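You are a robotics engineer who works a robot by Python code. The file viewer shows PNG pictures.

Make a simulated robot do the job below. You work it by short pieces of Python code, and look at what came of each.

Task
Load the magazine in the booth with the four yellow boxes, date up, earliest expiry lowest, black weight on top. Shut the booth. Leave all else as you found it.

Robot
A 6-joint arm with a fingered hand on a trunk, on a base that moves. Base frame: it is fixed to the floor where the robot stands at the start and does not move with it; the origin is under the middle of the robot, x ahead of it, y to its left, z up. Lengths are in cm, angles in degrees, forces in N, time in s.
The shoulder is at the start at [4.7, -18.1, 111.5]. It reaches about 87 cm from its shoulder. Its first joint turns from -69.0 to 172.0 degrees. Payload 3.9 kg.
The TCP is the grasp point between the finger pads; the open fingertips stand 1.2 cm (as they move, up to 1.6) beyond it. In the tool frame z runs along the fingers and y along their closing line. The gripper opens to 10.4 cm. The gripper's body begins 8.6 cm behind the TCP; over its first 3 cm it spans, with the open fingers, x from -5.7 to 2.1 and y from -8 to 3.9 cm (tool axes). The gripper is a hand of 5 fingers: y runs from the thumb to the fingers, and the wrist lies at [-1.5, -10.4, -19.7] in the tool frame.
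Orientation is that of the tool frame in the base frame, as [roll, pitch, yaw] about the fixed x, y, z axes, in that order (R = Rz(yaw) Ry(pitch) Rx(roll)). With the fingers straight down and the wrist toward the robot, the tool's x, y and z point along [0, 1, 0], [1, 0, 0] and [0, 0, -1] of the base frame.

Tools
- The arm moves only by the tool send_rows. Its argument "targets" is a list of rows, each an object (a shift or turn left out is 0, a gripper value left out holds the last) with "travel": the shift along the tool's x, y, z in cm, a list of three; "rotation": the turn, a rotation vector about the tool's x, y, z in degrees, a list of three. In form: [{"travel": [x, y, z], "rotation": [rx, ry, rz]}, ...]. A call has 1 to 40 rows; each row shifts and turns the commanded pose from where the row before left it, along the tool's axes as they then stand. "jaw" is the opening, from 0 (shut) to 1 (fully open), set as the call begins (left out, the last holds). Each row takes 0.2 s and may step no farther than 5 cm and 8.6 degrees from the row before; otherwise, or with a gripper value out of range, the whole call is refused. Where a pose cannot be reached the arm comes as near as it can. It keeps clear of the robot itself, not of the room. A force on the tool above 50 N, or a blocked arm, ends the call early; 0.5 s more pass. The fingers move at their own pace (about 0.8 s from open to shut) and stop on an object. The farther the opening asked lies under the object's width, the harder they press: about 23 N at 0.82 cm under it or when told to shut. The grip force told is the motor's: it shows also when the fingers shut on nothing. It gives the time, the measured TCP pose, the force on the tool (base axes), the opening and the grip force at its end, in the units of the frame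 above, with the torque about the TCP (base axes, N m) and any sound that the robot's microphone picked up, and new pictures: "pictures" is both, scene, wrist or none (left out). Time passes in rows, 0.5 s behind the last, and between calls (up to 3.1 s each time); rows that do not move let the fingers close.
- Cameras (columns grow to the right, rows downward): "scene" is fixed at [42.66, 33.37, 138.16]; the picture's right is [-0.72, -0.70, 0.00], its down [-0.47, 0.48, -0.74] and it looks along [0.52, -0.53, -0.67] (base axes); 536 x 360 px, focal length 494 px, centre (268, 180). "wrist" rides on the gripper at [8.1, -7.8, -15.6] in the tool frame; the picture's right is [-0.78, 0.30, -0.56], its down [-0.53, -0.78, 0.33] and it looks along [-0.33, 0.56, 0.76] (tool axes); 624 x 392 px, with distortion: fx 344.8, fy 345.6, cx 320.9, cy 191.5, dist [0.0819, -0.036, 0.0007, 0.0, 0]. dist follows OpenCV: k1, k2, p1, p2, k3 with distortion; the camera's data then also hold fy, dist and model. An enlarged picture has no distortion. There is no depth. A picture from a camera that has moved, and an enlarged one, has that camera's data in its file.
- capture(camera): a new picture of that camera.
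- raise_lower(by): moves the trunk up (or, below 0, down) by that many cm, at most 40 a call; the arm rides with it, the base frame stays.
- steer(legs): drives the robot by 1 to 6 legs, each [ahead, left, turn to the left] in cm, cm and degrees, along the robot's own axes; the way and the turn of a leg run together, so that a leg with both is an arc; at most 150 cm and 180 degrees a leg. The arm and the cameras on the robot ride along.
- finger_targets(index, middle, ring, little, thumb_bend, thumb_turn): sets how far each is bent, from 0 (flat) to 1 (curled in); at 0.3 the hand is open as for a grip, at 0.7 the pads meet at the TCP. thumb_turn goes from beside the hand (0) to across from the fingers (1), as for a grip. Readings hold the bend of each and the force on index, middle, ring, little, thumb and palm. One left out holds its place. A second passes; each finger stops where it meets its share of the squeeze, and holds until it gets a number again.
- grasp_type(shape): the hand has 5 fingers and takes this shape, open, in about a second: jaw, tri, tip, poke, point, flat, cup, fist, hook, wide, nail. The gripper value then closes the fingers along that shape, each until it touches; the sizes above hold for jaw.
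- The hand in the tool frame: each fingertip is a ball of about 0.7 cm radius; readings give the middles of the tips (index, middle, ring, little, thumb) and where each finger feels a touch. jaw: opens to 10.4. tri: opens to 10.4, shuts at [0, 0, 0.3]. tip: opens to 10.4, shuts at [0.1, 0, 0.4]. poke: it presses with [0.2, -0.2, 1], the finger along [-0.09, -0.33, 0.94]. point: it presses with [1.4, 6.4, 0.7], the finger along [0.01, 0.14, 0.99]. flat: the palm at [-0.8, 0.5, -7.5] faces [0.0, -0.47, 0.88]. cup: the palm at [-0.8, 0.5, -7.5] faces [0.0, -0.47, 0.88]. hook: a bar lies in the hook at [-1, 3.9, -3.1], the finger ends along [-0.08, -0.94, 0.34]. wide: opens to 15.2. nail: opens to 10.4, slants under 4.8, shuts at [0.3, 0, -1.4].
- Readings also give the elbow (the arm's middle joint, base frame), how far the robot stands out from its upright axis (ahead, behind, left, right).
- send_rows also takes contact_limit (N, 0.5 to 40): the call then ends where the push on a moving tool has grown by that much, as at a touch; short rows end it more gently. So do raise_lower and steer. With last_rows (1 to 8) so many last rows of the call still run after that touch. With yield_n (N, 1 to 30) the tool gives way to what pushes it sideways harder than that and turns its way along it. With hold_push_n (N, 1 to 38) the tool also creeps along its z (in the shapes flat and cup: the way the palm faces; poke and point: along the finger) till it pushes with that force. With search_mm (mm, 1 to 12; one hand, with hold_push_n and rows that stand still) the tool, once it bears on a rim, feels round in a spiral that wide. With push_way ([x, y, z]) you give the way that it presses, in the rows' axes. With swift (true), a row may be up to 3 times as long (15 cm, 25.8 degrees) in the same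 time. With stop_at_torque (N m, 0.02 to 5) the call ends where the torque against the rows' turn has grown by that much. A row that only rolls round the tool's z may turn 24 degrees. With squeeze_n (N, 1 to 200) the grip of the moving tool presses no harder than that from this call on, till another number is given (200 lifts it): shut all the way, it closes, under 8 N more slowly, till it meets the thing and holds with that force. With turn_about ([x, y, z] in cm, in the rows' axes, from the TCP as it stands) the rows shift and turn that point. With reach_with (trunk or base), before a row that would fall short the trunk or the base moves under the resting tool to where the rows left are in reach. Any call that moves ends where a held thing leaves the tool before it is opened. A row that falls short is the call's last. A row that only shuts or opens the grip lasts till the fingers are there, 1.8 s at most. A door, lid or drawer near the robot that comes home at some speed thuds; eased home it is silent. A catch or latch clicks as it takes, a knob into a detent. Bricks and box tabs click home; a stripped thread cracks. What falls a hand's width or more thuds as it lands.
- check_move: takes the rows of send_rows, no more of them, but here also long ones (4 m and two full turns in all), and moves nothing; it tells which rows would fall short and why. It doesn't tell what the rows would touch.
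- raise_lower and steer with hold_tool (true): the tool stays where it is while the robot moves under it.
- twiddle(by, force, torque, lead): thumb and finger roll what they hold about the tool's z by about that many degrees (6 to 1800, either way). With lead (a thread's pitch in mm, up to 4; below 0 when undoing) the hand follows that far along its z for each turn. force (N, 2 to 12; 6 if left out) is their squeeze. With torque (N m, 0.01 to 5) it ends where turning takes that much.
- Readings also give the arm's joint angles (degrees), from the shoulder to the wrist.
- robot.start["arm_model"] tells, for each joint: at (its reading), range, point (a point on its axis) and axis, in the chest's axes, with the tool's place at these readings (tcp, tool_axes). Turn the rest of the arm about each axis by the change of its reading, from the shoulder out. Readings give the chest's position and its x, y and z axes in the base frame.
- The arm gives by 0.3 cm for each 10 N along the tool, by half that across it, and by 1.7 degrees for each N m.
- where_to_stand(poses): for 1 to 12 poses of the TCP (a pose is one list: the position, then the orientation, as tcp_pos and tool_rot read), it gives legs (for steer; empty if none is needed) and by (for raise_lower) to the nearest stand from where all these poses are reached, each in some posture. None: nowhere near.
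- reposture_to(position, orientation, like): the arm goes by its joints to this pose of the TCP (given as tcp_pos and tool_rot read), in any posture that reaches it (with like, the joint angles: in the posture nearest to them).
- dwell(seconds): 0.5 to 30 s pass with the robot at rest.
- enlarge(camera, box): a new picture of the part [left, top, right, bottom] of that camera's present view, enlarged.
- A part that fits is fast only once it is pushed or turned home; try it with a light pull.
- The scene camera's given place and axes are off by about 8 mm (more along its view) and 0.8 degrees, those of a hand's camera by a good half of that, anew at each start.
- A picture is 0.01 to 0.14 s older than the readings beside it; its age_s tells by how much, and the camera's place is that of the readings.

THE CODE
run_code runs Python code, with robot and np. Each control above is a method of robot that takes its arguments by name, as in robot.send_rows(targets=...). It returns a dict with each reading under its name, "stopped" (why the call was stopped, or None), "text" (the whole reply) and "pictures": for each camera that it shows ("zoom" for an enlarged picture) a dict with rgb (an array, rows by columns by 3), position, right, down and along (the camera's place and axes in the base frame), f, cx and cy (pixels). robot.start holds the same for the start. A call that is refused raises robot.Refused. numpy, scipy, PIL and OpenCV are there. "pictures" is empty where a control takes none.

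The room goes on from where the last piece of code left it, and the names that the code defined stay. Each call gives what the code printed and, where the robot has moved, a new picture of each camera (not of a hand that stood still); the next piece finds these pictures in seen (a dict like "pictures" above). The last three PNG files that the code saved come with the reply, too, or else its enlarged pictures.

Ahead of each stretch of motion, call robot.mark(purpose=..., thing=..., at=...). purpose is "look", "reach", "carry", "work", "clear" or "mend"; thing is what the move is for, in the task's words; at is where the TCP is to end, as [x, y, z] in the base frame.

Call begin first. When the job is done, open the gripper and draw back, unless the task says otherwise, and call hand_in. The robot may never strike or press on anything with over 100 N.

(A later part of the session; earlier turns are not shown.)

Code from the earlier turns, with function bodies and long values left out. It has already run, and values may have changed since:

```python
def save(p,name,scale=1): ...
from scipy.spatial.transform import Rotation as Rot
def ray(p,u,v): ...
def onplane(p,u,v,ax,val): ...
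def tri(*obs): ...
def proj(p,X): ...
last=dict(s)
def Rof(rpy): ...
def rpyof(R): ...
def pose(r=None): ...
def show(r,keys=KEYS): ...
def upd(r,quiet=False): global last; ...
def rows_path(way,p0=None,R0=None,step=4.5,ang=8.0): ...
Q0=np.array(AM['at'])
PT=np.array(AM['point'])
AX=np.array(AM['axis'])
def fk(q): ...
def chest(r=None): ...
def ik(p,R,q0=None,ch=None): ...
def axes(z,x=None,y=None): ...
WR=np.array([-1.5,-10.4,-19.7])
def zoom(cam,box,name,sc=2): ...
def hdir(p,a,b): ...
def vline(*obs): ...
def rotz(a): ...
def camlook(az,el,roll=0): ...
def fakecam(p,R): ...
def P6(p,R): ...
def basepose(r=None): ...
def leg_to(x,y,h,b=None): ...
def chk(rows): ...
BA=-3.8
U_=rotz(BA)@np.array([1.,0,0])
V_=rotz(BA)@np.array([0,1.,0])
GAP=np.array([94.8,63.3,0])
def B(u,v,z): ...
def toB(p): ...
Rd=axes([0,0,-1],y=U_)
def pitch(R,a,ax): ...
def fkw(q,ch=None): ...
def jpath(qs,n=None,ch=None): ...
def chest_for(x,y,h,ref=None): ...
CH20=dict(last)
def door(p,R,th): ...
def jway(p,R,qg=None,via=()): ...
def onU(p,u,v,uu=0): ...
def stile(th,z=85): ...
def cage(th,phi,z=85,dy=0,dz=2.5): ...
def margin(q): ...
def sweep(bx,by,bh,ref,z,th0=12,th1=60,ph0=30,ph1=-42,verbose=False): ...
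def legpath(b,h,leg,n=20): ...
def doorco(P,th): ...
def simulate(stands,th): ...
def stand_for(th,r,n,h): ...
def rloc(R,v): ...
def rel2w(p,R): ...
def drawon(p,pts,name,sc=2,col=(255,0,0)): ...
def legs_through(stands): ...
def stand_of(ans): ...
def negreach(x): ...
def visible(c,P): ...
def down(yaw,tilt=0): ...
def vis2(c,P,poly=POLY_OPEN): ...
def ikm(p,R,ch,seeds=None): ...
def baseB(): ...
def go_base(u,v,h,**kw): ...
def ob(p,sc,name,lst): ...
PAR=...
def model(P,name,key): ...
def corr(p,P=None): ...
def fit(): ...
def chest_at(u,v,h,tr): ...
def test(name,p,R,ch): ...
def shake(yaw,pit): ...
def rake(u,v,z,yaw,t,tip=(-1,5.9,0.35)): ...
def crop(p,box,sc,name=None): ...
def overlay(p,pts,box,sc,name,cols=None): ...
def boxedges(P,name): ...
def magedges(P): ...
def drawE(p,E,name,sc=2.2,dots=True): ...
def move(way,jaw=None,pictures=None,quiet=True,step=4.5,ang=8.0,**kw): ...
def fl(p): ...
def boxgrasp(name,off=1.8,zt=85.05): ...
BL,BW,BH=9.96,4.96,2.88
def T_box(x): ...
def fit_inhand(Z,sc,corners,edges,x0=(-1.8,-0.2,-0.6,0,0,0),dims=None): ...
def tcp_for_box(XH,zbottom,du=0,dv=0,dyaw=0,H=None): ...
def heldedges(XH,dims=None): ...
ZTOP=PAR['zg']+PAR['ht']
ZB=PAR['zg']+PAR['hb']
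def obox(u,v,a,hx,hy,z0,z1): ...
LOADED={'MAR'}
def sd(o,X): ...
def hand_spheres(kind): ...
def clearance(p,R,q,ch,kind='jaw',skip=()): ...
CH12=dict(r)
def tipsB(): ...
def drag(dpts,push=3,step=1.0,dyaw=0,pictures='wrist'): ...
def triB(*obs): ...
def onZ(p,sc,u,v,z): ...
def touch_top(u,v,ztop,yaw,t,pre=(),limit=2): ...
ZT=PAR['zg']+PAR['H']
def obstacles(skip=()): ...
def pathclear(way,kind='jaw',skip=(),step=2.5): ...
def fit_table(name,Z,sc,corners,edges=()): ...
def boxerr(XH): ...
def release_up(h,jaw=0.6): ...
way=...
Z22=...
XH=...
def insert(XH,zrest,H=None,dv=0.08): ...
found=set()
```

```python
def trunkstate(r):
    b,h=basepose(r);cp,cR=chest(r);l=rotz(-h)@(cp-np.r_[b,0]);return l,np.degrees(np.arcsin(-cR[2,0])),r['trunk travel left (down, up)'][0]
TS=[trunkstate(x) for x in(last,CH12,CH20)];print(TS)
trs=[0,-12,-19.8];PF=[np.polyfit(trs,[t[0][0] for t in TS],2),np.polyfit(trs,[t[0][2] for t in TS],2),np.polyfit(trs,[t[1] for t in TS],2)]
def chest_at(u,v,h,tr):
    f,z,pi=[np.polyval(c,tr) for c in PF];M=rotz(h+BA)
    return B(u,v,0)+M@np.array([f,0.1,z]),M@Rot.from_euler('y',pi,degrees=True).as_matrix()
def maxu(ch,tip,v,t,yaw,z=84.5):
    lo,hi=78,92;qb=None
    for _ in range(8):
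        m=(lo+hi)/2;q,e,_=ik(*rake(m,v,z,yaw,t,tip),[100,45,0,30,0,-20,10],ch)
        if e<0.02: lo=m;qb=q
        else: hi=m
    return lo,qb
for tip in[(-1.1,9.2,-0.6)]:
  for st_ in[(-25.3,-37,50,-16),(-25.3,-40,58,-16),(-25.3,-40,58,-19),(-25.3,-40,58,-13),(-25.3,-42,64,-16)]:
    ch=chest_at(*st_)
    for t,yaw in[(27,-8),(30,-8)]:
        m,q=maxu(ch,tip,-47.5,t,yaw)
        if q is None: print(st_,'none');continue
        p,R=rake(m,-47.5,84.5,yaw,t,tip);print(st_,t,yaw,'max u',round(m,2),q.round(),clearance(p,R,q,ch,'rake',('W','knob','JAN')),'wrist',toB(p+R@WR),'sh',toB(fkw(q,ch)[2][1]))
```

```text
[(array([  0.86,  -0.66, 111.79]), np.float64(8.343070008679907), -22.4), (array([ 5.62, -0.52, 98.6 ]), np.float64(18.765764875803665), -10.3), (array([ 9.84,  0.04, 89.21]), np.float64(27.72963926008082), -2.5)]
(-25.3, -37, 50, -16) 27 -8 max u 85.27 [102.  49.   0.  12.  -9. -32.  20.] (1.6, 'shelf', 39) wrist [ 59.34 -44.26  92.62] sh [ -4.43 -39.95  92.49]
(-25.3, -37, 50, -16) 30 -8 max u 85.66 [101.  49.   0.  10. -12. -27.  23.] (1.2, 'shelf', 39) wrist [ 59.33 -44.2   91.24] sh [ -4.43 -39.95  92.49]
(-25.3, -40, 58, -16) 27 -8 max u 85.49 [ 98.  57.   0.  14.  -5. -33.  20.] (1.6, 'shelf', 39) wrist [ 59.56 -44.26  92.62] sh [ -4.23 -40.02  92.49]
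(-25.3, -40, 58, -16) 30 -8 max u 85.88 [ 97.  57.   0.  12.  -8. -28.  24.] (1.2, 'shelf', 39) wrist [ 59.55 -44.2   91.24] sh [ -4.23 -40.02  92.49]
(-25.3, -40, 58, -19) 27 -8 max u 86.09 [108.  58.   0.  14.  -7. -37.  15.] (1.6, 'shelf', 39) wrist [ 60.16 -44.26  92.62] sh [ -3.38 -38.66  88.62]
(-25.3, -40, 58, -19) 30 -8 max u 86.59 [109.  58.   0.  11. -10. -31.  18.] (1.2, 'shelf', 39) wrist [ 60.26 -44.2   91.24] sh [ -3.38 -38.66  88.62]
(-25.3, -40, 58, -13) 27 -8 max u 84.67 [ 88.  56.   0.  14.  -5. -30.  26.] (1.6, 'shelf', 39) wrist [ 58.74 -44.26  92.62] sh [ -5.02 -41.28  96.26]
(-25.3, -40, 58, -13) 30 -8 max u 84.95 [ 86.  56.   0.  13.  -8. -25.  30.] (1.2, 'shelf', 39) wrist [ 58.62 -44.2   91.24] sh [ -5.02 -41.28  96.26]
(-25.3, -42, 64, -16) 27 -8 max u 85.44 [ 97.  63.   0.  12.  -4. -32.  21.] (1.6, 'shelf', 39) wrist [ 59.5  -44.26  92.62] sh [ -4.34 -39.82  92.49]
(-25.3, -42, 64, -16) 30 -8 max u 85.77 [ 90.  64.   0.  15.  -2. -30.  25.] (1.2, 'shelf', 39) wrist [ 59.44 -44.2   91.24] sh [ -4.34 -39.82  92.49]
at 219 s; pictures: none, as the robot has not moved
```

```python
def hand_spheres(kind):
    S=[[x,y,z,1.6] for x in(-4.2,-1.8,0.6) for y,z in((2.3,-8.5),(-0.5,-10),(-3.3,-11.8))]
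    S+=[[-1.5,-5.6,-13.8,3.0],[8.6,-8.6,-16.8,2.8],[4,-8,-16.5,1.5]]
    if kind=='rake':
        S+=[[x,y,z,0.9] for x in(0.6,-1.1,-2.8,-4.5) for y,z in((5.5,-5.5),(7.3,-3.3))]+[[2,-2.5,-9.8,1.8],[3.5,0,-8,1.3],[3.8,3,-6,1]]
    else:
        S+=[[x,y,z,0.9] for x in(0.6,-1.1,-2.8,-4.5) for y,z in((5,-5.5),(6,-3))]+[[0.3,-4.5,-9,1.9],[0,-5.5,-5.5,1.4],[0,-5.5,-2.5,1.1]]
    return np.array(S,float)
TIPF=(-1.1,9.0,-0.7)
def trypath(ch,keys,kind,skip,n=4,q=None):
    q=q or [100,50,0,40,0,-30,20]
    for a,b_ in zip(keys[:-1],keys[1:]):
        for t in np.linspace(0,1,n+1)[(0 if a is keys[0] else 1):]:
            k=np.array(a)*(1-t)+np.array(b_)*t;p,R=rake(*k,TIPF);q,e,pts=ik(p,R,q,ch)
            print('  ',k.round(1),q.round(),round(e,1),clearance(p,R,q,ch,kind,skip),'elb',toB(pts[3]).round())
ch=chest_at(-25.4,-39,55,-19)
print('JAN');trypath(ch,[(77.5,-54,86.5,-28,20),(52,-31,86.5,-45,15)],'rake',('JAN',))
sv=[PAR['JANu'],PAR['JANv']];PAR['JANu'],PAR['JANv']=52,-32
print('W');trypath(ch,[(85.4,-47.5,84.5,-9,28),(75,-45,84.5,-20,20),(60,-42,84.5,-45,14)],'rake',('W','knob'),n=3)
PAR['JANu'],PAR['JANv']=sv
```

```text
JAN
   [ 77.5 -54.   86.5 -28.   20. ] [ 80.  63.   0.  53.  -1. -75.  40.] 0.0 (1.8, 'shelf', 10) elb [ 29. -44.  82.]
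   [ 71.1 -48.2  86.5 -32.2  18.8] [ 68.  62.   0.  74.   1. -95.  52.] 0.0 (2.5, 'shelf', 11) elb [ 28. -45.  79.]
   [ 64.8 -42.5  86.5 -36.5  17.5] [  71.   52.    0.   84.  -11. -110.   53.] 0.0 (3.8, 'shelf', 11) elb [ 27. -41.  76.]
   [ 58.4 -36.8  86.5 -40.8  16.2] [  78.   37.    0.   85.  -32. -115.   49.] 1.8 (-2.3, 'plate', 10) elb [ 26. -32.  74.]
   [ 52.  -31.   86.5 -45.   15. ] [  80.   22.    0.   86.  -52. -115.   47.] 4.2 (0.7, 'plate', 10) elb [ 22. -25.  73.]
W
   [ 85.4 -47.5  84.5  -9.   28. ] [ 96.  56.   0.  27.  -2. -42.  20.] 0.0 (0.4, 'shelf', 10) elb [ 30. -40.  85.]
   [ 81.9 -46.7  84.5 -12.7  25.3] [ 77.  60.   0.  51.   5. -59.  33.] 0.0 (-0.8, 'shelf', 11) elb [ 28. -43.  81.]
   [ 78.5 -45.8  84.5 -16.3  22.7] [ 68.  63.   0.  64.   8. -71.  42.] 0.0 (-0.1, 'shelf', 11) elb [ 28. -46.  79.]
   [ 75.  -45.   84.5 -20.   20. ] [ 63.  65.   0.  73.  10. -82.  49.] 0.0 (1.2, 'shelf', 11) elb [ 27. -47.  79.]
   [ 70.  -44.   84.5 -28.3  18. ] [ 64.  61.   0.  81.   3. -97.  55.] 0.0 (2.2, 'shelf', 11) elb [ 27. -45.  78.]
   [ 65.  -43.   84.5 -36.7  16. ] [  68.   54.    0.   85.   -6. -109.   56.] 0.0 (2.7, 'JAN', 37) elb [ 27. -42.  76.]
   [ 60.  -42.   84.5 -45.   14. ] [  74.   46.    0.   82.  -22. -115.   55.] 1.9 (1.5, 'plate', 10) elb [ 27. -37.  75.]
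at 219 s; pictures: none, as the robot has not moved
```

```python
def armspheres(q,ch):
    cp,cR=ch;R=np.eye(3);t=np.zeros(3);fr=[]
    for i in range(7):
        fr.append((R.copy(),t.copy()))
        if i==2: continue
        Ri=Rot.from_rotvec(AX[i]/np.linalg.norm(AX[i])*np.radians(q[i]-Q0[i])).as_matrix();t=R@(PT[i]-Ri@PT[i])+t;R=R@Ri
    W=lambda i,P:cR@(fr[i][0]@P+fr[i][1])+cp
    a5=AX[4]/np.linalg.norm(AX[4]);e0=PT[4]+a5*((PT[3]-PT[4])@a5);w0=PT[4]+a5*((PT[5]-PT[4])@a5)
    X=[np.r_[W(3,PT[1]+(PT[3]-PT[1])*k),5.5] for k in np.linspace(0,1,6)]
    X+=[np.r_[W(4,e0+(w0-e0)*k),r_] for k,r_ in[(0,4.5),(.1,4),(.2,3.6),(.3,3.4),(.4,3.4),(.5,3.4),(.6,3.6),(.7,4),(.8,4.2),(.9,4.2)]]
    X+=[np.r_[W(5,w0+(PT[5]-w0)*k),4.5] for k in(0,.5,1)]
    return X
def clearance(p,R,q,ch,kind='jaw',skip=()):
    X=np.array(armspheres(q,ch)+[np.r_[p+R@s_[:3],s_[3]] for s_ in hand_spheres(kind)])
    Xb=np.c_[(X[:,:3]-GAP)@U_,(X[:,:3]-GAP)@V_,X[:,2]];best=(99,None,None)
    for k,o in obstacles(skip).items():
        d=sd(o,Xb)-X[:,3];i=d.argmin()
        if d[i]<best[0]: best=(round(float(d[i]),1),k,int(i))
    return best
for st_ in[(-25.4,-41,57,-19),(-25.4,-41,57,-16.5)]:
    ch=chest_at(*st_);print(st_)
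    trypath(ch,[(85.4,-47.5,84.5,-7,28),(80,-46.5,84.5,-12,16),(68,-44,84.5,-30,10)],'rake',('W','knob','JAN'),n=3)
print('JAN at H -12');trypath(chest_at(-26.67,-40.6,32,-12),[(77.3,-53.5,86.5,-24,25),(57,-42,86.5,-30,20)],'rake',('JAN',),n=3)
print('JAN at L -12');trypath(chest_at(-25.4,-41,57,-12),[(77.5,-54,86.5,-28,20),(52,-31,86.5,-45,15)],'rake',('JAN',),n=4)
```

```text
(-25.4, -41, 57, -19)
   [ 85.4 -47.5  84.5  -7.   28. ] [ 93.  59.   0.  30.   3. -43.  19.] 0.0 (-0.6, 'shelf', 10) elb [ 29. -41.  85.]
   [ 83.6 -47.2  84.5  -8.7  24. ] [ 87.  60.   0.  40.   6. -54.  23.] 0.0 (-0.4, 'shelf', 10) elb [ 29. -42.  83.]
   [ 81.8 -46.8  84.5 -10.3  20. ] [ 85.  61.   0.  46.   7. -64.  26.] 0.0 (0.2, 'shelf', 10) elb [ 29. -43.  83.]
   [ 80.  -46.5  84.5 -12.   16. ] [ 85.  61.   0.  50.   8. -72.  27.] 0.0 (1.0, 'shelf', 10) elb [ 29. -43.  83.]
   [ 76.  -45.7  84.5 -18.   14. ] [ 75.  63.   0.  64.   9. -84.  39.] 0.0 (1.2, 'shelf', 11) elb [ 28. -45.  81.]
   [ 72.  -44.8  84.5 -24.   12. ] [ 71.  62.   0.  73.   8. -95.  47.] 0.0 (1.9, 'shelf', 11) elb [ 28. -45.  80.]
   [ 68.  -44.   84.5 -30.   10. ] [  71.   60.    0.   79.    5. -106.   52.] 0.0 (2.7, 'shelf', 11) elb [ 28. -44.  79.]
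(-25.4, -41, 57, -16.5)
   [ 85.4 -47.5  84.5  -7.   28. ] [ 94.  56.   0.  20.  -3. -35.  21.] 0.0 (1.6, 'shelf', 11) elb [ 29. -41.  89.]
   [ 83.6 -47.2  84.5  -8.7  24. ] [ 83.  58.   0.  36.   4. -49.  25.] 0.0 (1.0, 'shelf', 11) elb [ 28. -42.  86.]
   [ 81.8 -46.8  84.5 -10.3  20. ] [ 80.  59.   0.  43.   6. -59.  28.] 0.0 (1.5, 'shelf', 11) elb [ 28. -43.  85.]
   [ 80.  -46.5  84.5 -12.   16. ] [ 79.  59.   0.  48.   7. -68.  29.] 0.0 (2.3, 'shelf', 10) elb [ 28. -44.  85.]
   [ 76.  -45.7  84.5 -18.   14. ] [ 69.  61.   0.  62.   9. -81.  41.] 0.0 (2.2, 'shelf', 11) elb [ 27. -46.  83.]
   [ 72.  -44.8  84.5 -24.   12. ] [ 65.  61.   0.  72.   8. -92.  50.] 0.0 (2.8, 'shelf', 32) elb [ 27. -46.  82.]
   [ 68.  -44.   84.5 -30.   10. ] [  65.   58.    0.   78.    5. -103.   55.] 0.0 (2.9, 'shelf', 32) elb [ 27. -45.  81.]
JAN at H -12
   [ 77.3 -53.5  86.5 -24.   25. ] [ 97.  21.   0.  11. -43. -43.  56.] 0.0 (3.5, 'shelf', 16) elb [ 23. -45.  94.]
   [ 70.5 -49.7  86.5 -26.   23.3] [ 77.  17.   0.  53. -33. -69.  46.] 0.0 (3.1, 'shelf', 14) elb [ 20. -44.  84.]
   [ 63.8 -45.8  86.5 -28.   21.7] [ 70.  11.   0.  70. -37. -82.  45.] 0.0 (4.4, 'shelf', 32) elb [ 17. -42.  80.]
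   [ 57.  -42.   86.5 -30.   20. ] [ 66.   3.   0.  81. -45. -92.  43.] 0.0 (3.1, 'plate', 13) elb [ 14. -38.  77.]
JAN at L -12
   [ 77.5 -54.   86.5 -28.   20. ] [ 65.  58.   0.  46.  -5. -66.  50.] 0.0 (3.7, 'shelf', 11) elb [ 26. -46.  88.]
   [ 71.1 -48.2  86.5 -32.2  18.8] [ 54.  56.   0.  68.  -4. -87.  60.] 0.0 (3.6, 'shelf', 13) elb [ 25. -47.  84.]
   [ 64.8 -42.5  86.5 -36.5  17.5] [  56.   48.    0.   78.  -13. -101.   63.] 0.0 (4.3, 'plate', 13) elb [ 24. -43.  82.]
   [ 58.4 -36.8  86.5 -40.8  16.2] [  61.   35.    0.   82.  -28. -112.   61.] 0.0 (0.4, 'plate', 11) elb [ 22. -36.  80.]
   [ 52.  -31.   86.5 -45.   15. ] [  65.   22.    0.   80.  -44. -115.   61.] 1.3 (2.4, 'plate', 12) elb [ 18. -30.  79.]
at 219 s; pictures: none, as the robot has not moved
```

```python
robot.mark(purpose='reach',thing='yellow box 07 JAN 29',at=fl(rake(77.3,-53.8,86.5,-24,25,TIPF)[0]))
ph,Rh=rake(68,-50,105,-24,22,TIPF)
way=[(B(53,-50,103.5),down(BA-8,8)),(ph,Rh)]
if pathclear(way)>1.5:
    r=move(way,squeeze_n=200)
    r=upd(robot.finger_targets(index=0.17,middle=0.14,ring=0.19,little=0.08,thumb_bend=0.35,thumb_turn=0.0),True)
    print(r['fingertips'],r['bend'])
    r=upd(robot.raise_lower(by=-12),True);print(toB(r['tcp_pos']),r['stopped'],r['joint angles'],r['bend']);print(r['fingertips']);print(tipsB())
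```

```text
clear (4.7, 'mag', 41, [50.9, -53.9, 102.3]) ik err 0.0 J6 min -102
tcp [ 61.4  -45.66 100.95] F [0.6, 0.2, 0.0] w 6.29 q [76.2, 15.0, 0.0, 46.1, -33.9, -69.8, 42.8]   
[[0.74, 7.4, -0.49], [-1.09, 8.12, -0.14], [-2.81, 7.25, -0.54], [-4.37, 5.2, -1.6], [4.24, -5.34, -0.31]] [0.2, 0.17, 0.21, 0.35, 0.33, 0.73]
[ 61.18 -45.56  89.08] None [79.4, 17.3, 0.0, 65.3, -29.2, -80.5, 36.6] [0.16, 0.14, 0.19, 0.18, 0.34, 0.27]
[[0.78, 7.69, -0.72], [-1.15, 8.68, -0.44], [-2.91, 7.51, -0.58], [-4.77, 6.46, -2.43], [9.21, -4.02, -4.03]]
[[ 67.76 -47.64  92.63]
 [ 67.91 -49.82  92.74]
 [ 66.16 -50.97  92.42]
 [ 63.88 -51.99  93.74]
 [ 60.14 -35.02  91.34]]
at 224 s; pictures: scene, wrist
```

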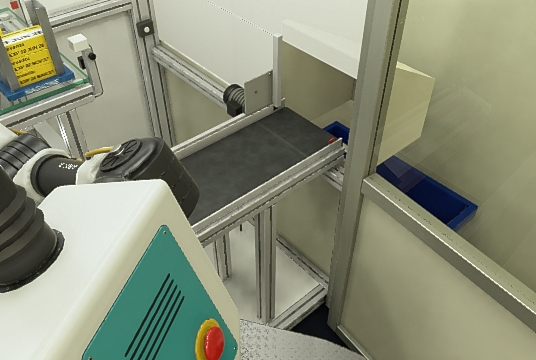

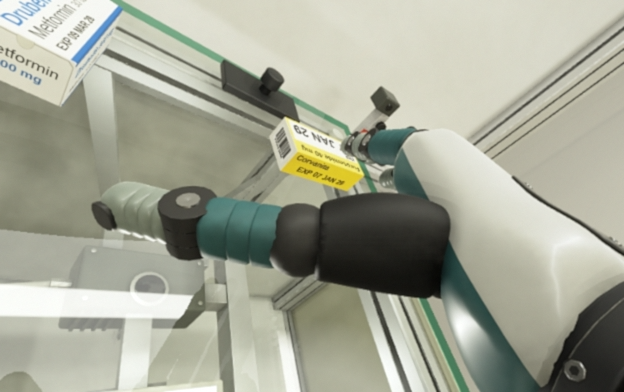

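```python
TIP=tuple(np.array(last['fingertips'])[:3].mean(0))
def drag(dpts,push=3,step=1.0,dyaw=0,dtilt=0,pictures='wrist',skip=('JUN','JAN','NOV','W','knob'),minc=0.8,tip=None):
    p0,R0=pose();tip=np.array(last['fingertips'])[:3].mean(0) if tip is None else np.array(tip);t0=p0+R0@tip
    way=[]
    for i,d in enumerate(dpts):
        k=(i+1)/len(dpts);yw=d[2] if len(d)>2 else dyaw*k;tl=d[3] if len(d)>3 else dtilt*k
        R=rotz(yw)@rloc(R0,[-tl,0,0]);way.append((t0+d[0]*U_+d[1]*V_-R@tip,R,step))
    if pathclear(way,'rake',skip)<minc: raise RuntimeError('clearance')
    return move(way,hold_push_n=push,push_way=fl(R0.T@np.array([0,0,-1.])),pictures=pictures)
print(down(0,20).round(2),rloc(down(0,10),[-10,0,0]).round(2))
pn,Rn=rake(77.2,-54.2,ZT+0.7,-24,24.5,TIP);print(ik(pn,Rn)[:2])
if pathclear([(pn+np.array([0,0,1.6]),Rn),(pn,Rn)],'rake',('JAN',))>1:
    r=touch_top(77.2,-54.2,ZT,-24,24.5);print(r['fingertips'])
    if r['stopped']:
        robot.mark(purpose='work',thing='yellow box 07 JAN 29',at=fl(rake(56,-41,86.5,-27,22,TIP)[0]))
        r=drag([(-8,5.5),(-21,13.2)],step=1.5,dyaw=-3);print(tipsB(),r['finger forces'])
```

```text
[[ 0.    0.94  0.34]
 [ 1.    0.    0.  ]
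 [ 0.    0.34 -0.94]] [[ 0.    0.94  0.34]
 [ 1.    0.    0.  ]
 [ 0.    0.34 -0.94]]
(array([101.2 ,  22.12,   0.  ,   2.54, -46.73, -39.84,  59.42]), 0.29455450108534703)
clear (3.0, 'mag', 18, [71.2, -50.4, 84.3]) ik err 0.29 J6 min -75
tcp [ 71.47 -50.14  84.23] F [-0.5, 0.1, 1.1] w 14.35 q [104.1, 21.8, 0.0, 2.3, -46.3, -41.9, 57.6]   
tcp [ 71.57 -50.47  82.7 ] F [1.2, -0.6, 2.2] w 14.34 q [99.0, 22.1, 0.0, 8.2, -43.6, -42.2, 56.0] stopped in row 10: the force on the tool changed by as much as was asked; the commanded pose now lies on the row's line, as far along as the tool got  ('touch', [None, None, [-2.89, 7.24, -0.12], None, None])
[[ 78.05 -52.41  86.7 ]
 [ 78.15 -54.6   86.77]
 [ 76.39 -55.73  86.31]] [0.0, 0.0, 2.5, 0.0, 0.0, 0.0]
[[0.82, 7.77, -0.79], [-1.15, 8.68, -0.44], [-2.89, 7.44, -0.51], [-5.01, 7.14, -3.13], [10.8, -2.38, -7.82]]
clear (2.5, 'plate', 14, [52.0, -37.7, 82.7]) ik err 0.0 J6 min -86
tcp [ 50.1  -37.01  81.45] F [0.4, 0.5, -0.4] w 14.3 q [61.1, 1.1, 0.0, 86.3, -47.6, -86.5, 41.7]   
[[ 56.5  -39.3   85.17]
 [ 56.49 -41.49  85.45]
 [ 54.69 -42.62  85.12]
 [ 52.51 -43.81  87.27]
 [ 50.11 -24.92  87.56]] [0.0, 0.0, 0.1, 0.1, 0.0, 0.1]
at 232 s; pictures: scene, wrist
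```

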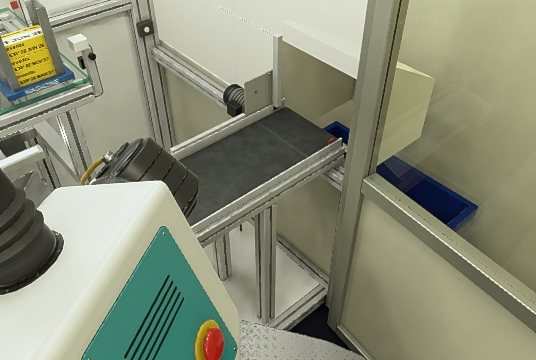

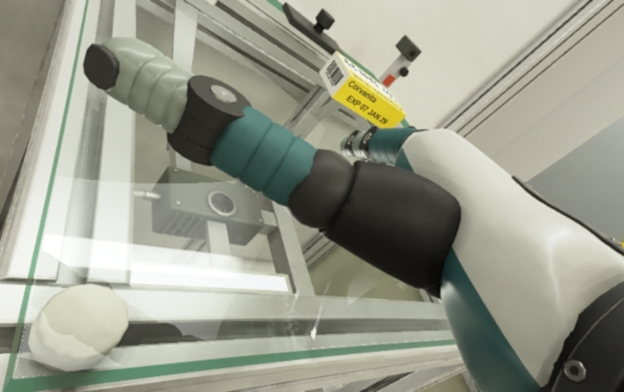

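```python
Z24=zoom('wrist',[270,0,440,135],'za.png',2.2)
```

```text
at 232 s; pictures: za.png
```

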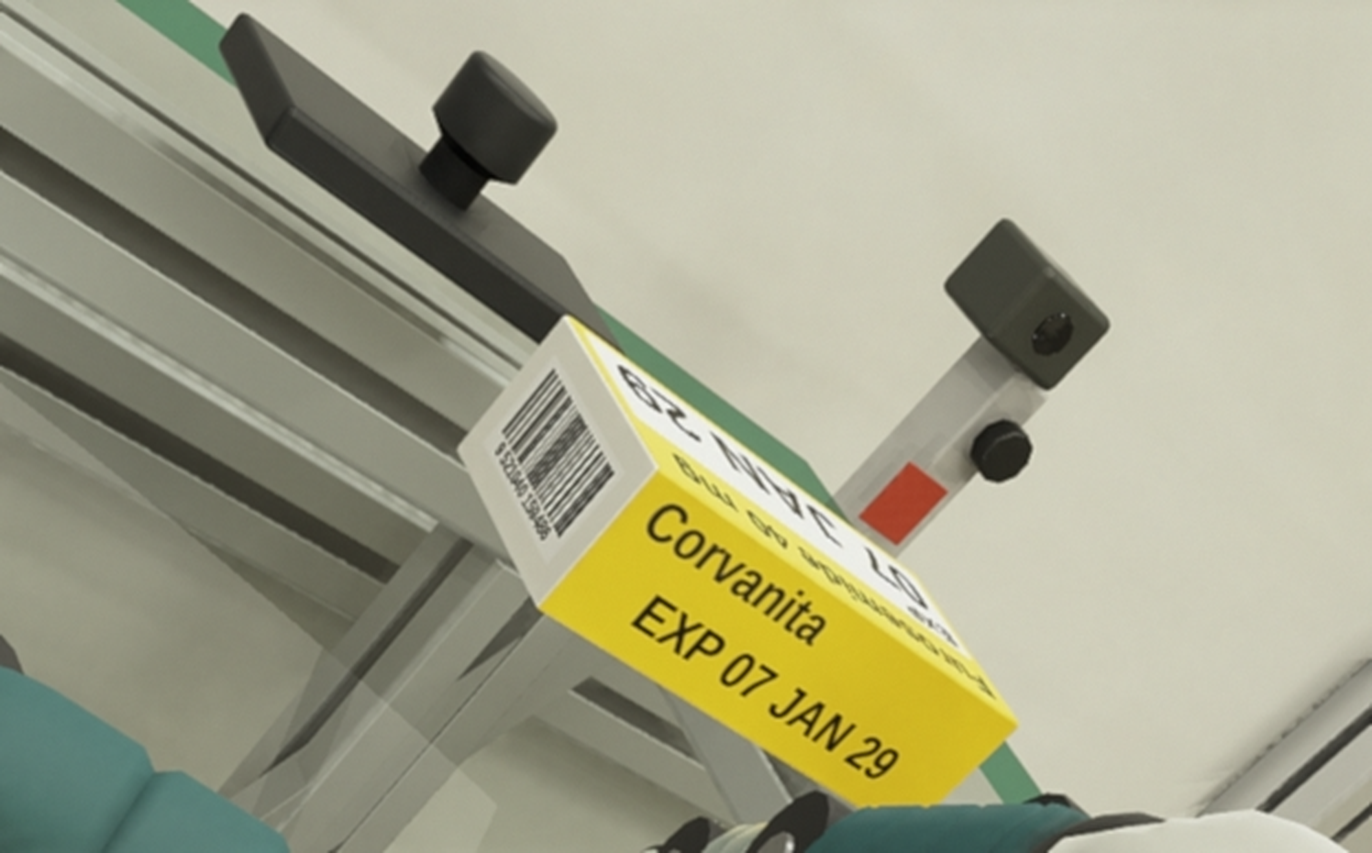

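```python
fit_table('JAN',Z24,2.2,[((1,-1,1),(567,316)),((1,1,1),(657,467)),((1,1,0),(540,608)),((1,-1,0),(458,450)),((-1,1,1),(1019,724))],[(((1,1,0),(-1,1,0)),(858,806))])
c=corr(Z24);print((proj(c,[model(PAR,'W',k) for k in[(-1,1,1),(-1,-1,1),(-1,-1,0),(1,1,1),'k']])+.5)*2.2-.5,'seen (245,13) (295,106) (268,146) (563,256) (520,88)')
```

```text
JAN [ 71.56 -50.9   87.17] [-2.7 -1.8  2.2  2.2  0.2 -1.3 -0.3 -3.8  2.7  3.1  1.3]
[[237.74  11.43]
 [288.55 107.85]
 [266.69 139.07]
 [560.97 258.83]
 [511.04  92.42]] seen (245,13) (295,106) (268,146) (563,256) (520,88)
at 232 s; pictures: none, as the robot has not moved
```

```python
def levelrake(u,v,z,yaw,t):
    T=np.array(last['fingertips']);R=down(BA+yaw,t);d=R@(T[0]-T[2]);fw=rotz(BA+yaw)@np.array([1.,0,0])
    lf=np.cross([0,0,1],fw);a=np.arctan2(d[2],d@lf);R=Rot.from_rotvec(-fw*a).as_matrix()@R
    return B(u,v,z)-R@((T[0]+T[2])/2),R
pn,Rn=levelrake(71.9,-50.4,ZT+0.7,-18,22);print(ik(pn,Rn)[:2],(np.array(last['fingertips'])@Rn.T)[:,2])
p0,R0=pose()
way=[(p0+np.array([0,0,3.5])+2*U_,R0,2),(pn+np.array([0,0,2.4])-2*U_,Rn,3.5),(pn+np.array([0,0,1.0]),Rn,1.5)]
if pathclear(way,'rake',('JAN',))>1:
    robot.mark(purpose='mend',thing='yellow box 07 JAN 29',at=fl(pn))
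    move(way)
    r=move([(pn+np.array([0,0,-0.9]),Rn,0.15)],contact_limit=3);print(tipsB(),r['finger forces'])
    if r['stopped']:
        robot.mark(purpose='work',thing='yellow box 07 JAN 29',at=fl(pn-15.5*U_+9*V_))
        r=drag([(-6.5,5)],push=4,step=1.0);print(tipsB(),r['finger forces'])
```

```text
(array([ 78.98,  20.93,   0.  ,  52.07, -23.23, -64.94,  36.07]), 4.063671093300651e-14) [3.41 3.68 3.41 5.65 6.21]
clear (2.5, 'mag', 21, [63.7, -47.3, 85.5]) ik err 0.0 J6 min -87
tcp [ 65.98 -47.5   84.4 ] F [-0.6, 0.0, 0.1] w 14.3 q [80.4, 20.9, 0.0, 52.4, -23.5, -66.5, 35.0]   
tcp [ 65.7  -47.06  83.02] F [0.8, 0.3, 4.0] w 14.21 q [77.9, 20.7, 0.0, 54.1, -24.1, -65.4, 36.4] stopped in row 13: the force on the tool changed by as much as was asked; the commanded pose now lies on the row's line, as far along as the tool got  ('touch', [[0.78, 7.14, 0.0], None, [-2.91, 7.23, 0.01], None, None])
[[ 72.18 -48.37  86.32]
 [ 72.8  -50.53  86.82]
 [ 71.1  -51.85  86.36]
 [ 69.26 -53.4   88.77]
 [ 64.14 -35.06  89.11]] [2.2, 0.1, 2.0, 0.0, 0.0, 0.1]
clear (3.9, 'shelf', 13, [65.0, -46.5, 83.0]) ik err 0.0 J6 min -77
tcp [ 59.15 -42.36  82.73] F [-0.3, -0.1, 3.5] w 14.35 q [68.7, 14.8, 0.0, 73.8, -27.5, -77.4, 36.0]   ('touch', [[0.9, 7.61, -0.17], [-1.07, 8.39, 0.16], [-3.0, 7.49, -0.19], None, None])
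[[ 66.16 -43.68  86.41]
 [ 66.29 -45.8   86.47]
 [ 64.79 -47.28  86.31]
 [ 62.79 -48.71  88.41]
 [ 57.51 -30.42  88.91]] [0.9, 0.6, 1.6, 0.0, 0.0, 0.0]
at 240 s; pictures: scene, wrist
```

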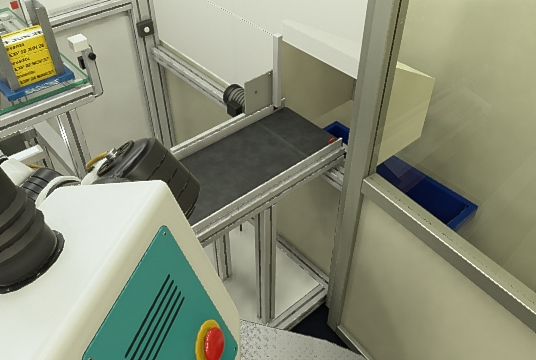

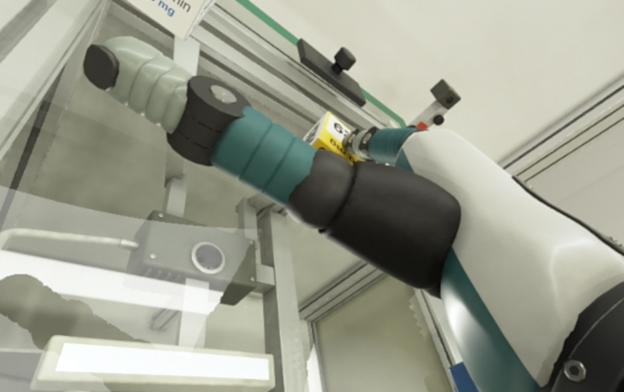

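```python
r=drag([(-6.5,4)],push=4,step=1.0);print(tipsB(),r['finger forces'])
PAR['JANu']-=13.0;PAR['JANv']+=8.8
p0,R0=pose()
pg4,Rg4=boxgrasp('JAN',off=1.9,zt=85.15)
way=[(p0+np.array([0,0,3.2]),R0,1.5),(B(57,-39.5,90.5),down(BA-8,10),3),(pg4+np.array([0,0,4.8]),Rg4,2)]
if r.get('touch') and pathclear(way,skip=('JAN',))>1:
    robot.mark(purpose='reach',thing='yellow box 07 JAN 29',at=fl(pg4))
    r=move(way,jaw=0.85,pictures='wrist');print(r['bend'])
    Z25=zoom('wrist',[130,150,430,392],'za.png',2.2);drawE(Z25,boxedges(PAR,'JAN'),'za.png')
```

```text
clear (4.6, 'saline', 6, [55.1, -39.9, 82.7]) ik err 0.0 J6 min -85
tcp [ 52.69 -38.19  82.39] F [0.1, 0.0, -0.3] w 14.3 q [63.2, 7.0, 0.0, 87.0, -34.5, -85.4, 34.0]   
[[ 59.61 -39.39  85.98]
 [ 59.62 -41.37  85.84]
 [ 58.23 -42.97  85.78]
 [ 56.36 -44.56  88.03]
 [ 51.09 -26.28  88.63]] [0.0, 0.1, 0.0, 0.0, 0.0, 0.1]
at 242 s; pictures: scene, wrist
```

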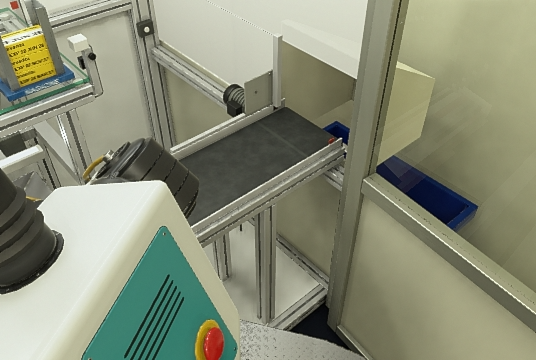

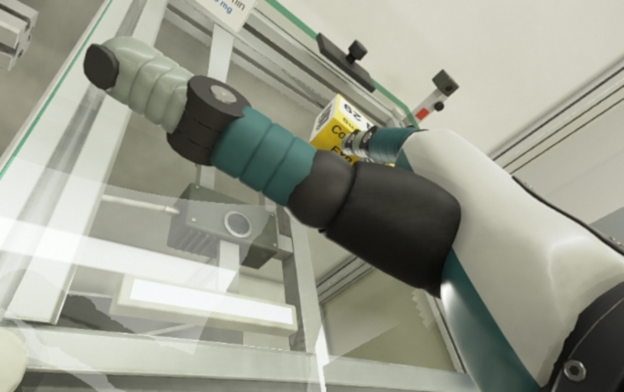

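```python
Z26=zoom('wrist',[280,60,440,180],'za.png',2.2)
```

```text
at 242 s; pictures: za.png
```

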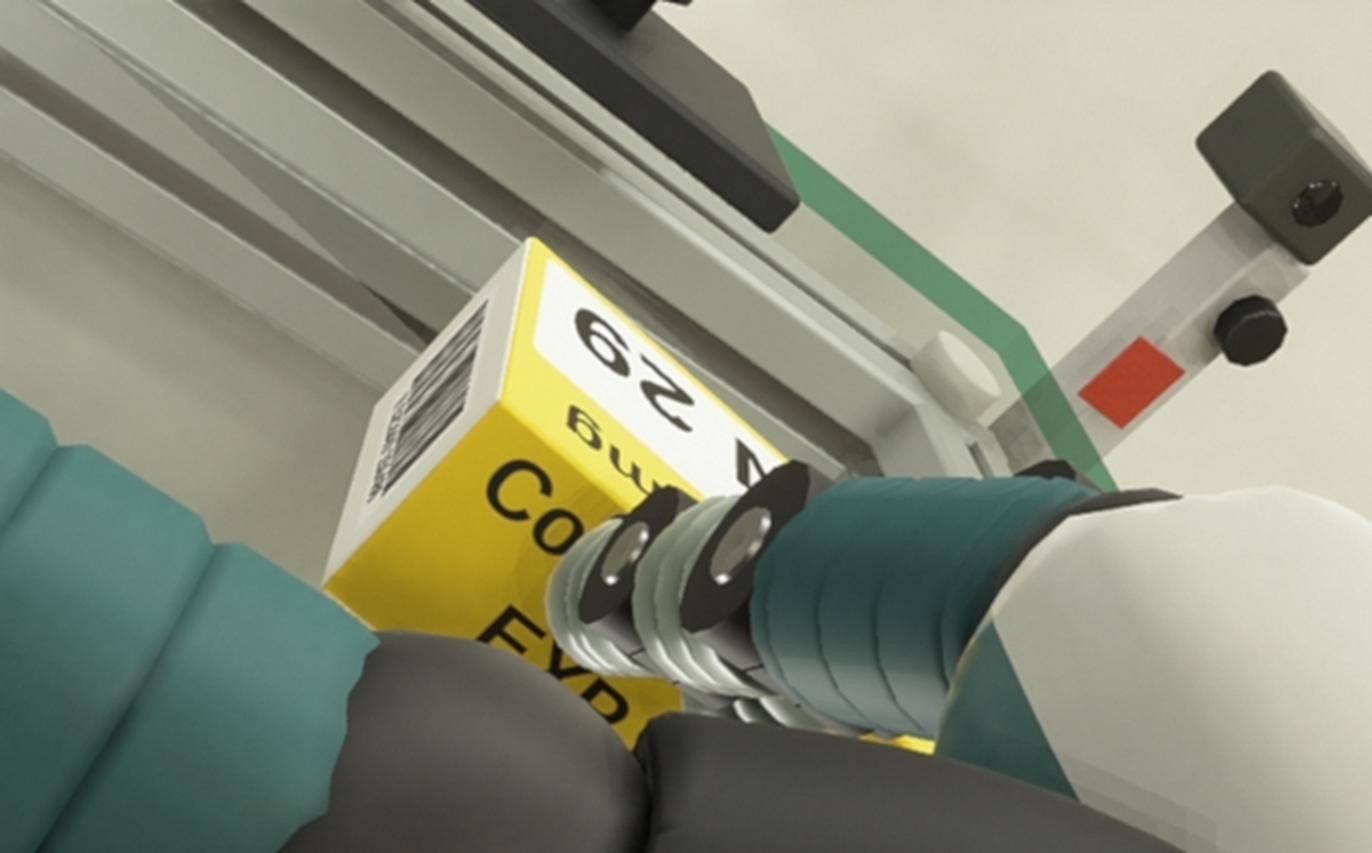

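```python
fit_table('JAN',Z26,2.2,[((1,-1,1),(532,236)),((1,1,1),(500,402)),((1,1,0),(323,587)),((1,-1,0),(375,406))],[(((1,-1,1),(-1,-1,1)),(790,462)),(((1,1,1),(-1,1,1)),(625,510))])
pg4,Rg4=boxgrasp('JAN',off=1.9,zt=85.15);print(toB(pg4),rpyof(Rg4))
for dz in(0,4.5):
    q,e,_=ik(pg4+np.array([0,0,dz]),Rg4);print(q.round(),e,clearance(pg4+np.array([0,0,dz]),Rg4,q,chest(),'jaw',('JAN',)))
```

```text
JAN [ 63.06 -44.67  69.43] [-1.4  0.   0.1 -1.6 -0.1  1.7  0.6  0.9 -1.8  2.6]
[ 63.73 -42.89  85.15] [180.     0.    65.63]
[110.  17.   0.   7. -23. -68.  38.] 0.11937682417218722 (3.6, 'shelf', 41)
[114.  17.   0.   6. -23. -71.  37.] 0.6130667665964433 (7.9, 'mag', 21)
at 242 s; pictures: none, as the robot has not moved
```

```python
Rg4=down(BA+PAR['JANa']-90,7);pg4=B(PAR['JANu'],PAR['JANv'],84.95)+Rg4[:,0]*1.8-0.05*Rg4[:,1]
p0,R0=pose()
way=[(p0+np.array([0,0,4.5])-0.5*U_,R0,1.6),(B(58,-40.5,91),down(BA-20,13),3),(pg4+np.array([0,0,4.6])-0.4*U_,Rg4,2)]
print(ik(pg4,Rg4)[:2])
if pathclear(way)>1:
    robot.mark(purpose='reach',thing='yellow box 07 JAN 29',at=fl(pg4))
    r=move(way,jaw=0.8,pictures='wrist');print(r['bend'],tipsB())
    Z25=zoom('wrist',[130,150,430,392],'za.png',2.2);drawE(Z25,boxedges(PAR,'JAN'),'za.png')
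```

```text
(array([ 93.75,  16.67,   0.  ,  36.07, -21.71, -76.02,  36.14]), 3.806806288813999e-14)
clear (0.1, 'shelf', 41, [52.5, -38.2, 83.9]) ik err 0.0 J6 min -91
at 242 s; pictures: none, as the robot has not moved
```

```python
way[0]=(p0+np.array([0,0,5.5])-0.5*U_,R0,2.8)
robot.mark(purpose='reach',thing='yellow box 07 JAN 29',at=fl(pg4))
r=move(way,jaw=0.8,pictures='wrist');print(r['bend'],tipsB())
Z25=zoom('wrist',[130,150,430,392],'za.png',2.2);drawE(Z25,boxedges(PAR,'JAN'),'za.png')
```

```text
tcp [ 63.45 -43.13  89.59] F [0.5, 1.0, 0.5] w 8.15 q [99.5, 16.3, 0.0, 34.6, -22.9, -79.7, 33.9]   
[0.38, 0.38, 0.38, 0.38, 0.39, 0.99] [[ 68.17 -44.35  89.75]
 [ 67.56 -45.87  89.73]
 [ 67.1  -47.29  90.22]
 [ 66.39 -48.87  91.64]
 [ 58.93 -41.41  88.75]]
at 245 s; pictures: scene, wrist, za.png
```

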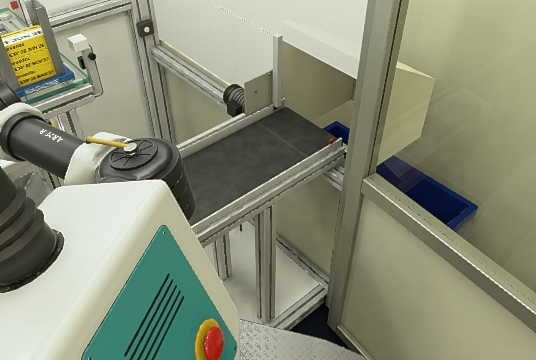

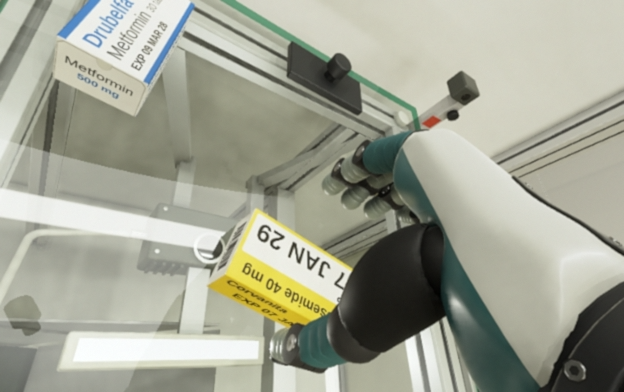

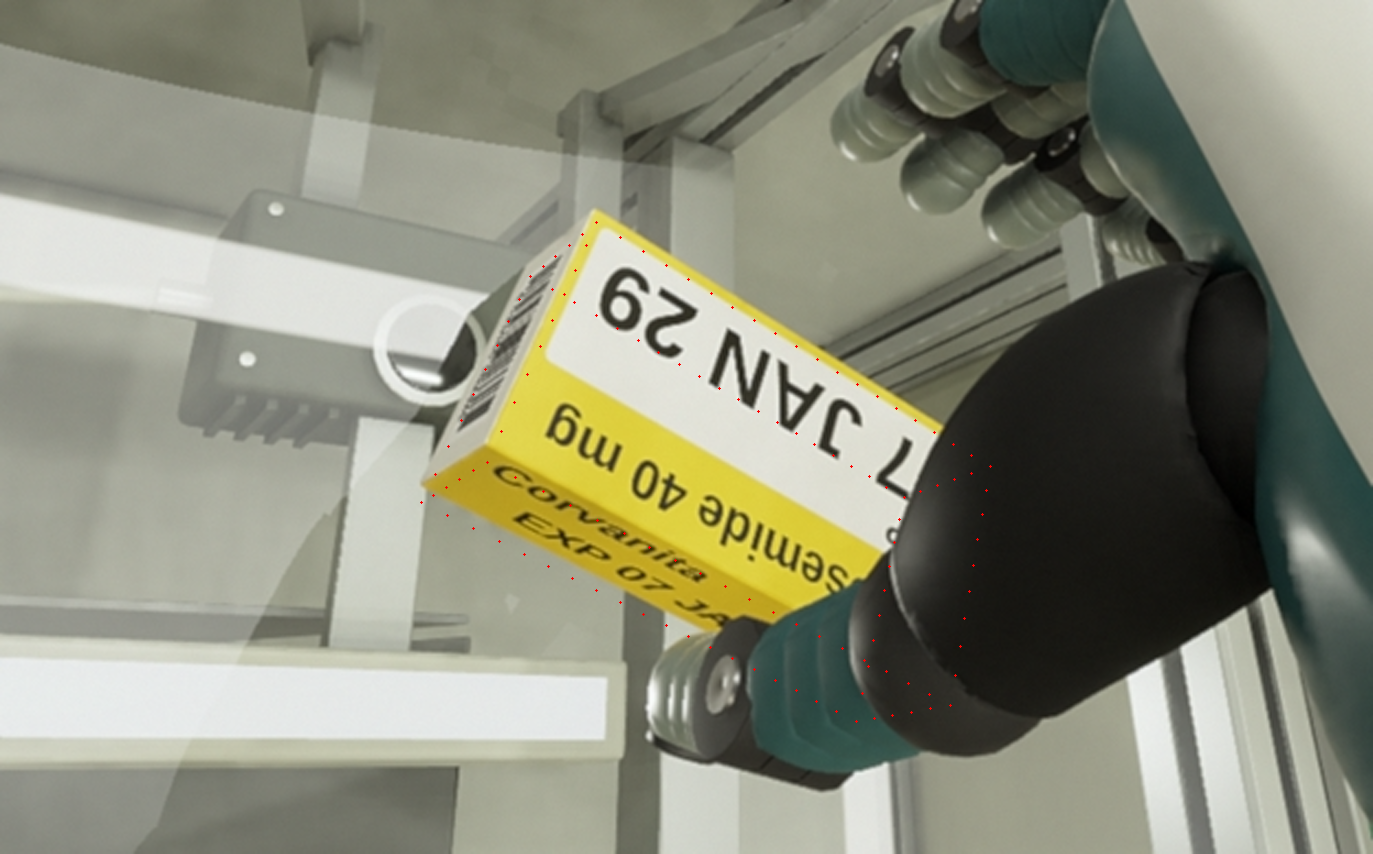

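```python
Z27=zoom('wrist',[270,30,390,125],'zb.png',2.2)
fit_table('JAN',Z25,2.2,[((1,-1,1),(594,208)),((1,1,1),(485,445)),((1,1,0),(422,485))],[(((1,-1,1),(-1,-1,1)),(944,426)),(((1,1,0),(-1,1,0)),(705,632))])
Rg4=down(BA+PAR['JANa']-90,7);pg4=B(PAR['JANu'],PAR['JANv'],84.95)+Rg4[:,0]*1.8+0.1*Rg4[:,1]
r=move([(pg4,Rg4,1.2)]);print(tipsB())
r=upd(robot.send_rows(targets=[{'travel':[0,0,0]}]*3,jaw=0.0,squeeze_n=10),True)
print(r['width'],r['finger forces'],r.get('touch'))
p0,R0=pose();LOADED.add('JAN')
way=[(p0+np.array([0,0,2])-0.5*U_,R0,1.2),(B(55,-40.5,91.3),down(BA-6,7),3)]
if 3.9<r['width']<5.4 and pathclear(way)>0.5:
    robot.mark(purpose='carry',thing='yellow box 07 JAN 29',at=fl(B(49.7,-55.7,95.6)))
    r=move(way)
    r=upd(robot.raise_lower(by=12),True);print(toB(r['tcp_pos']),r['stopped'],r['joint angles'],r['finger forces'])
    Z28=zoom('wrist',[150,170,370,392],'za.png',2.2)
```

```text
JAN [ 63.33 -44.62  69.43] [ 0.7  0.3  0.8 -0.7 -1.8  1.1 -0.7  1.3]
tcp [ 63.89 -42.88  85.13] F [0.3, -0.5, -0.4] w 8.15 q [94.3, 16.4, 0.0, 36.0, -22.1, -76.4, 36.1]   
[[ 68.61 -44.1   85.31]
 [ 68.01 -45.62  85.3 ]
 [ 67.54 -47.04  85.79]
 [ 66.83 -48.61  87.21]
 [ 59.38 -41.16  84.26]]
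4.5 [5.0, 2.4, 2.0, 0.1, 9.3, 0.0] [[0.69, 2.25, 0.32], [-1.15, 2.36, 0.33], [-2.69, 2.32, 0.02], None, [0.1, -2.61, 0.33]]
clear (3.9, 'shelf', 41, [63.6, -42.9, 86.1]) ik err 0.0 J6 min -100
tcp [ 55.09 -40.57  91.2 ] F [0.2, -0.8, -0.5] w 4.36 q [83.3, 16.4, 0.0, 75.6, -10.9, -100.2, 19.8]   ('touch', [[0.64, 2.25, 0.41], [-1.11, 2.35, 0.3], [-2.8, 2.3, -0.19], None, [0.01, -2.73, 0.38]])
[ 55.18 -40.51 102.96] None [77.3, 13.9, 0.0, 60.9, -13.6, -89.8, 21.9] [4.8, 2.2, 2.1, 0.0, 9.0, 0.0]
at 252 s; pictures: scene, wrist, zb.png, za.png
```

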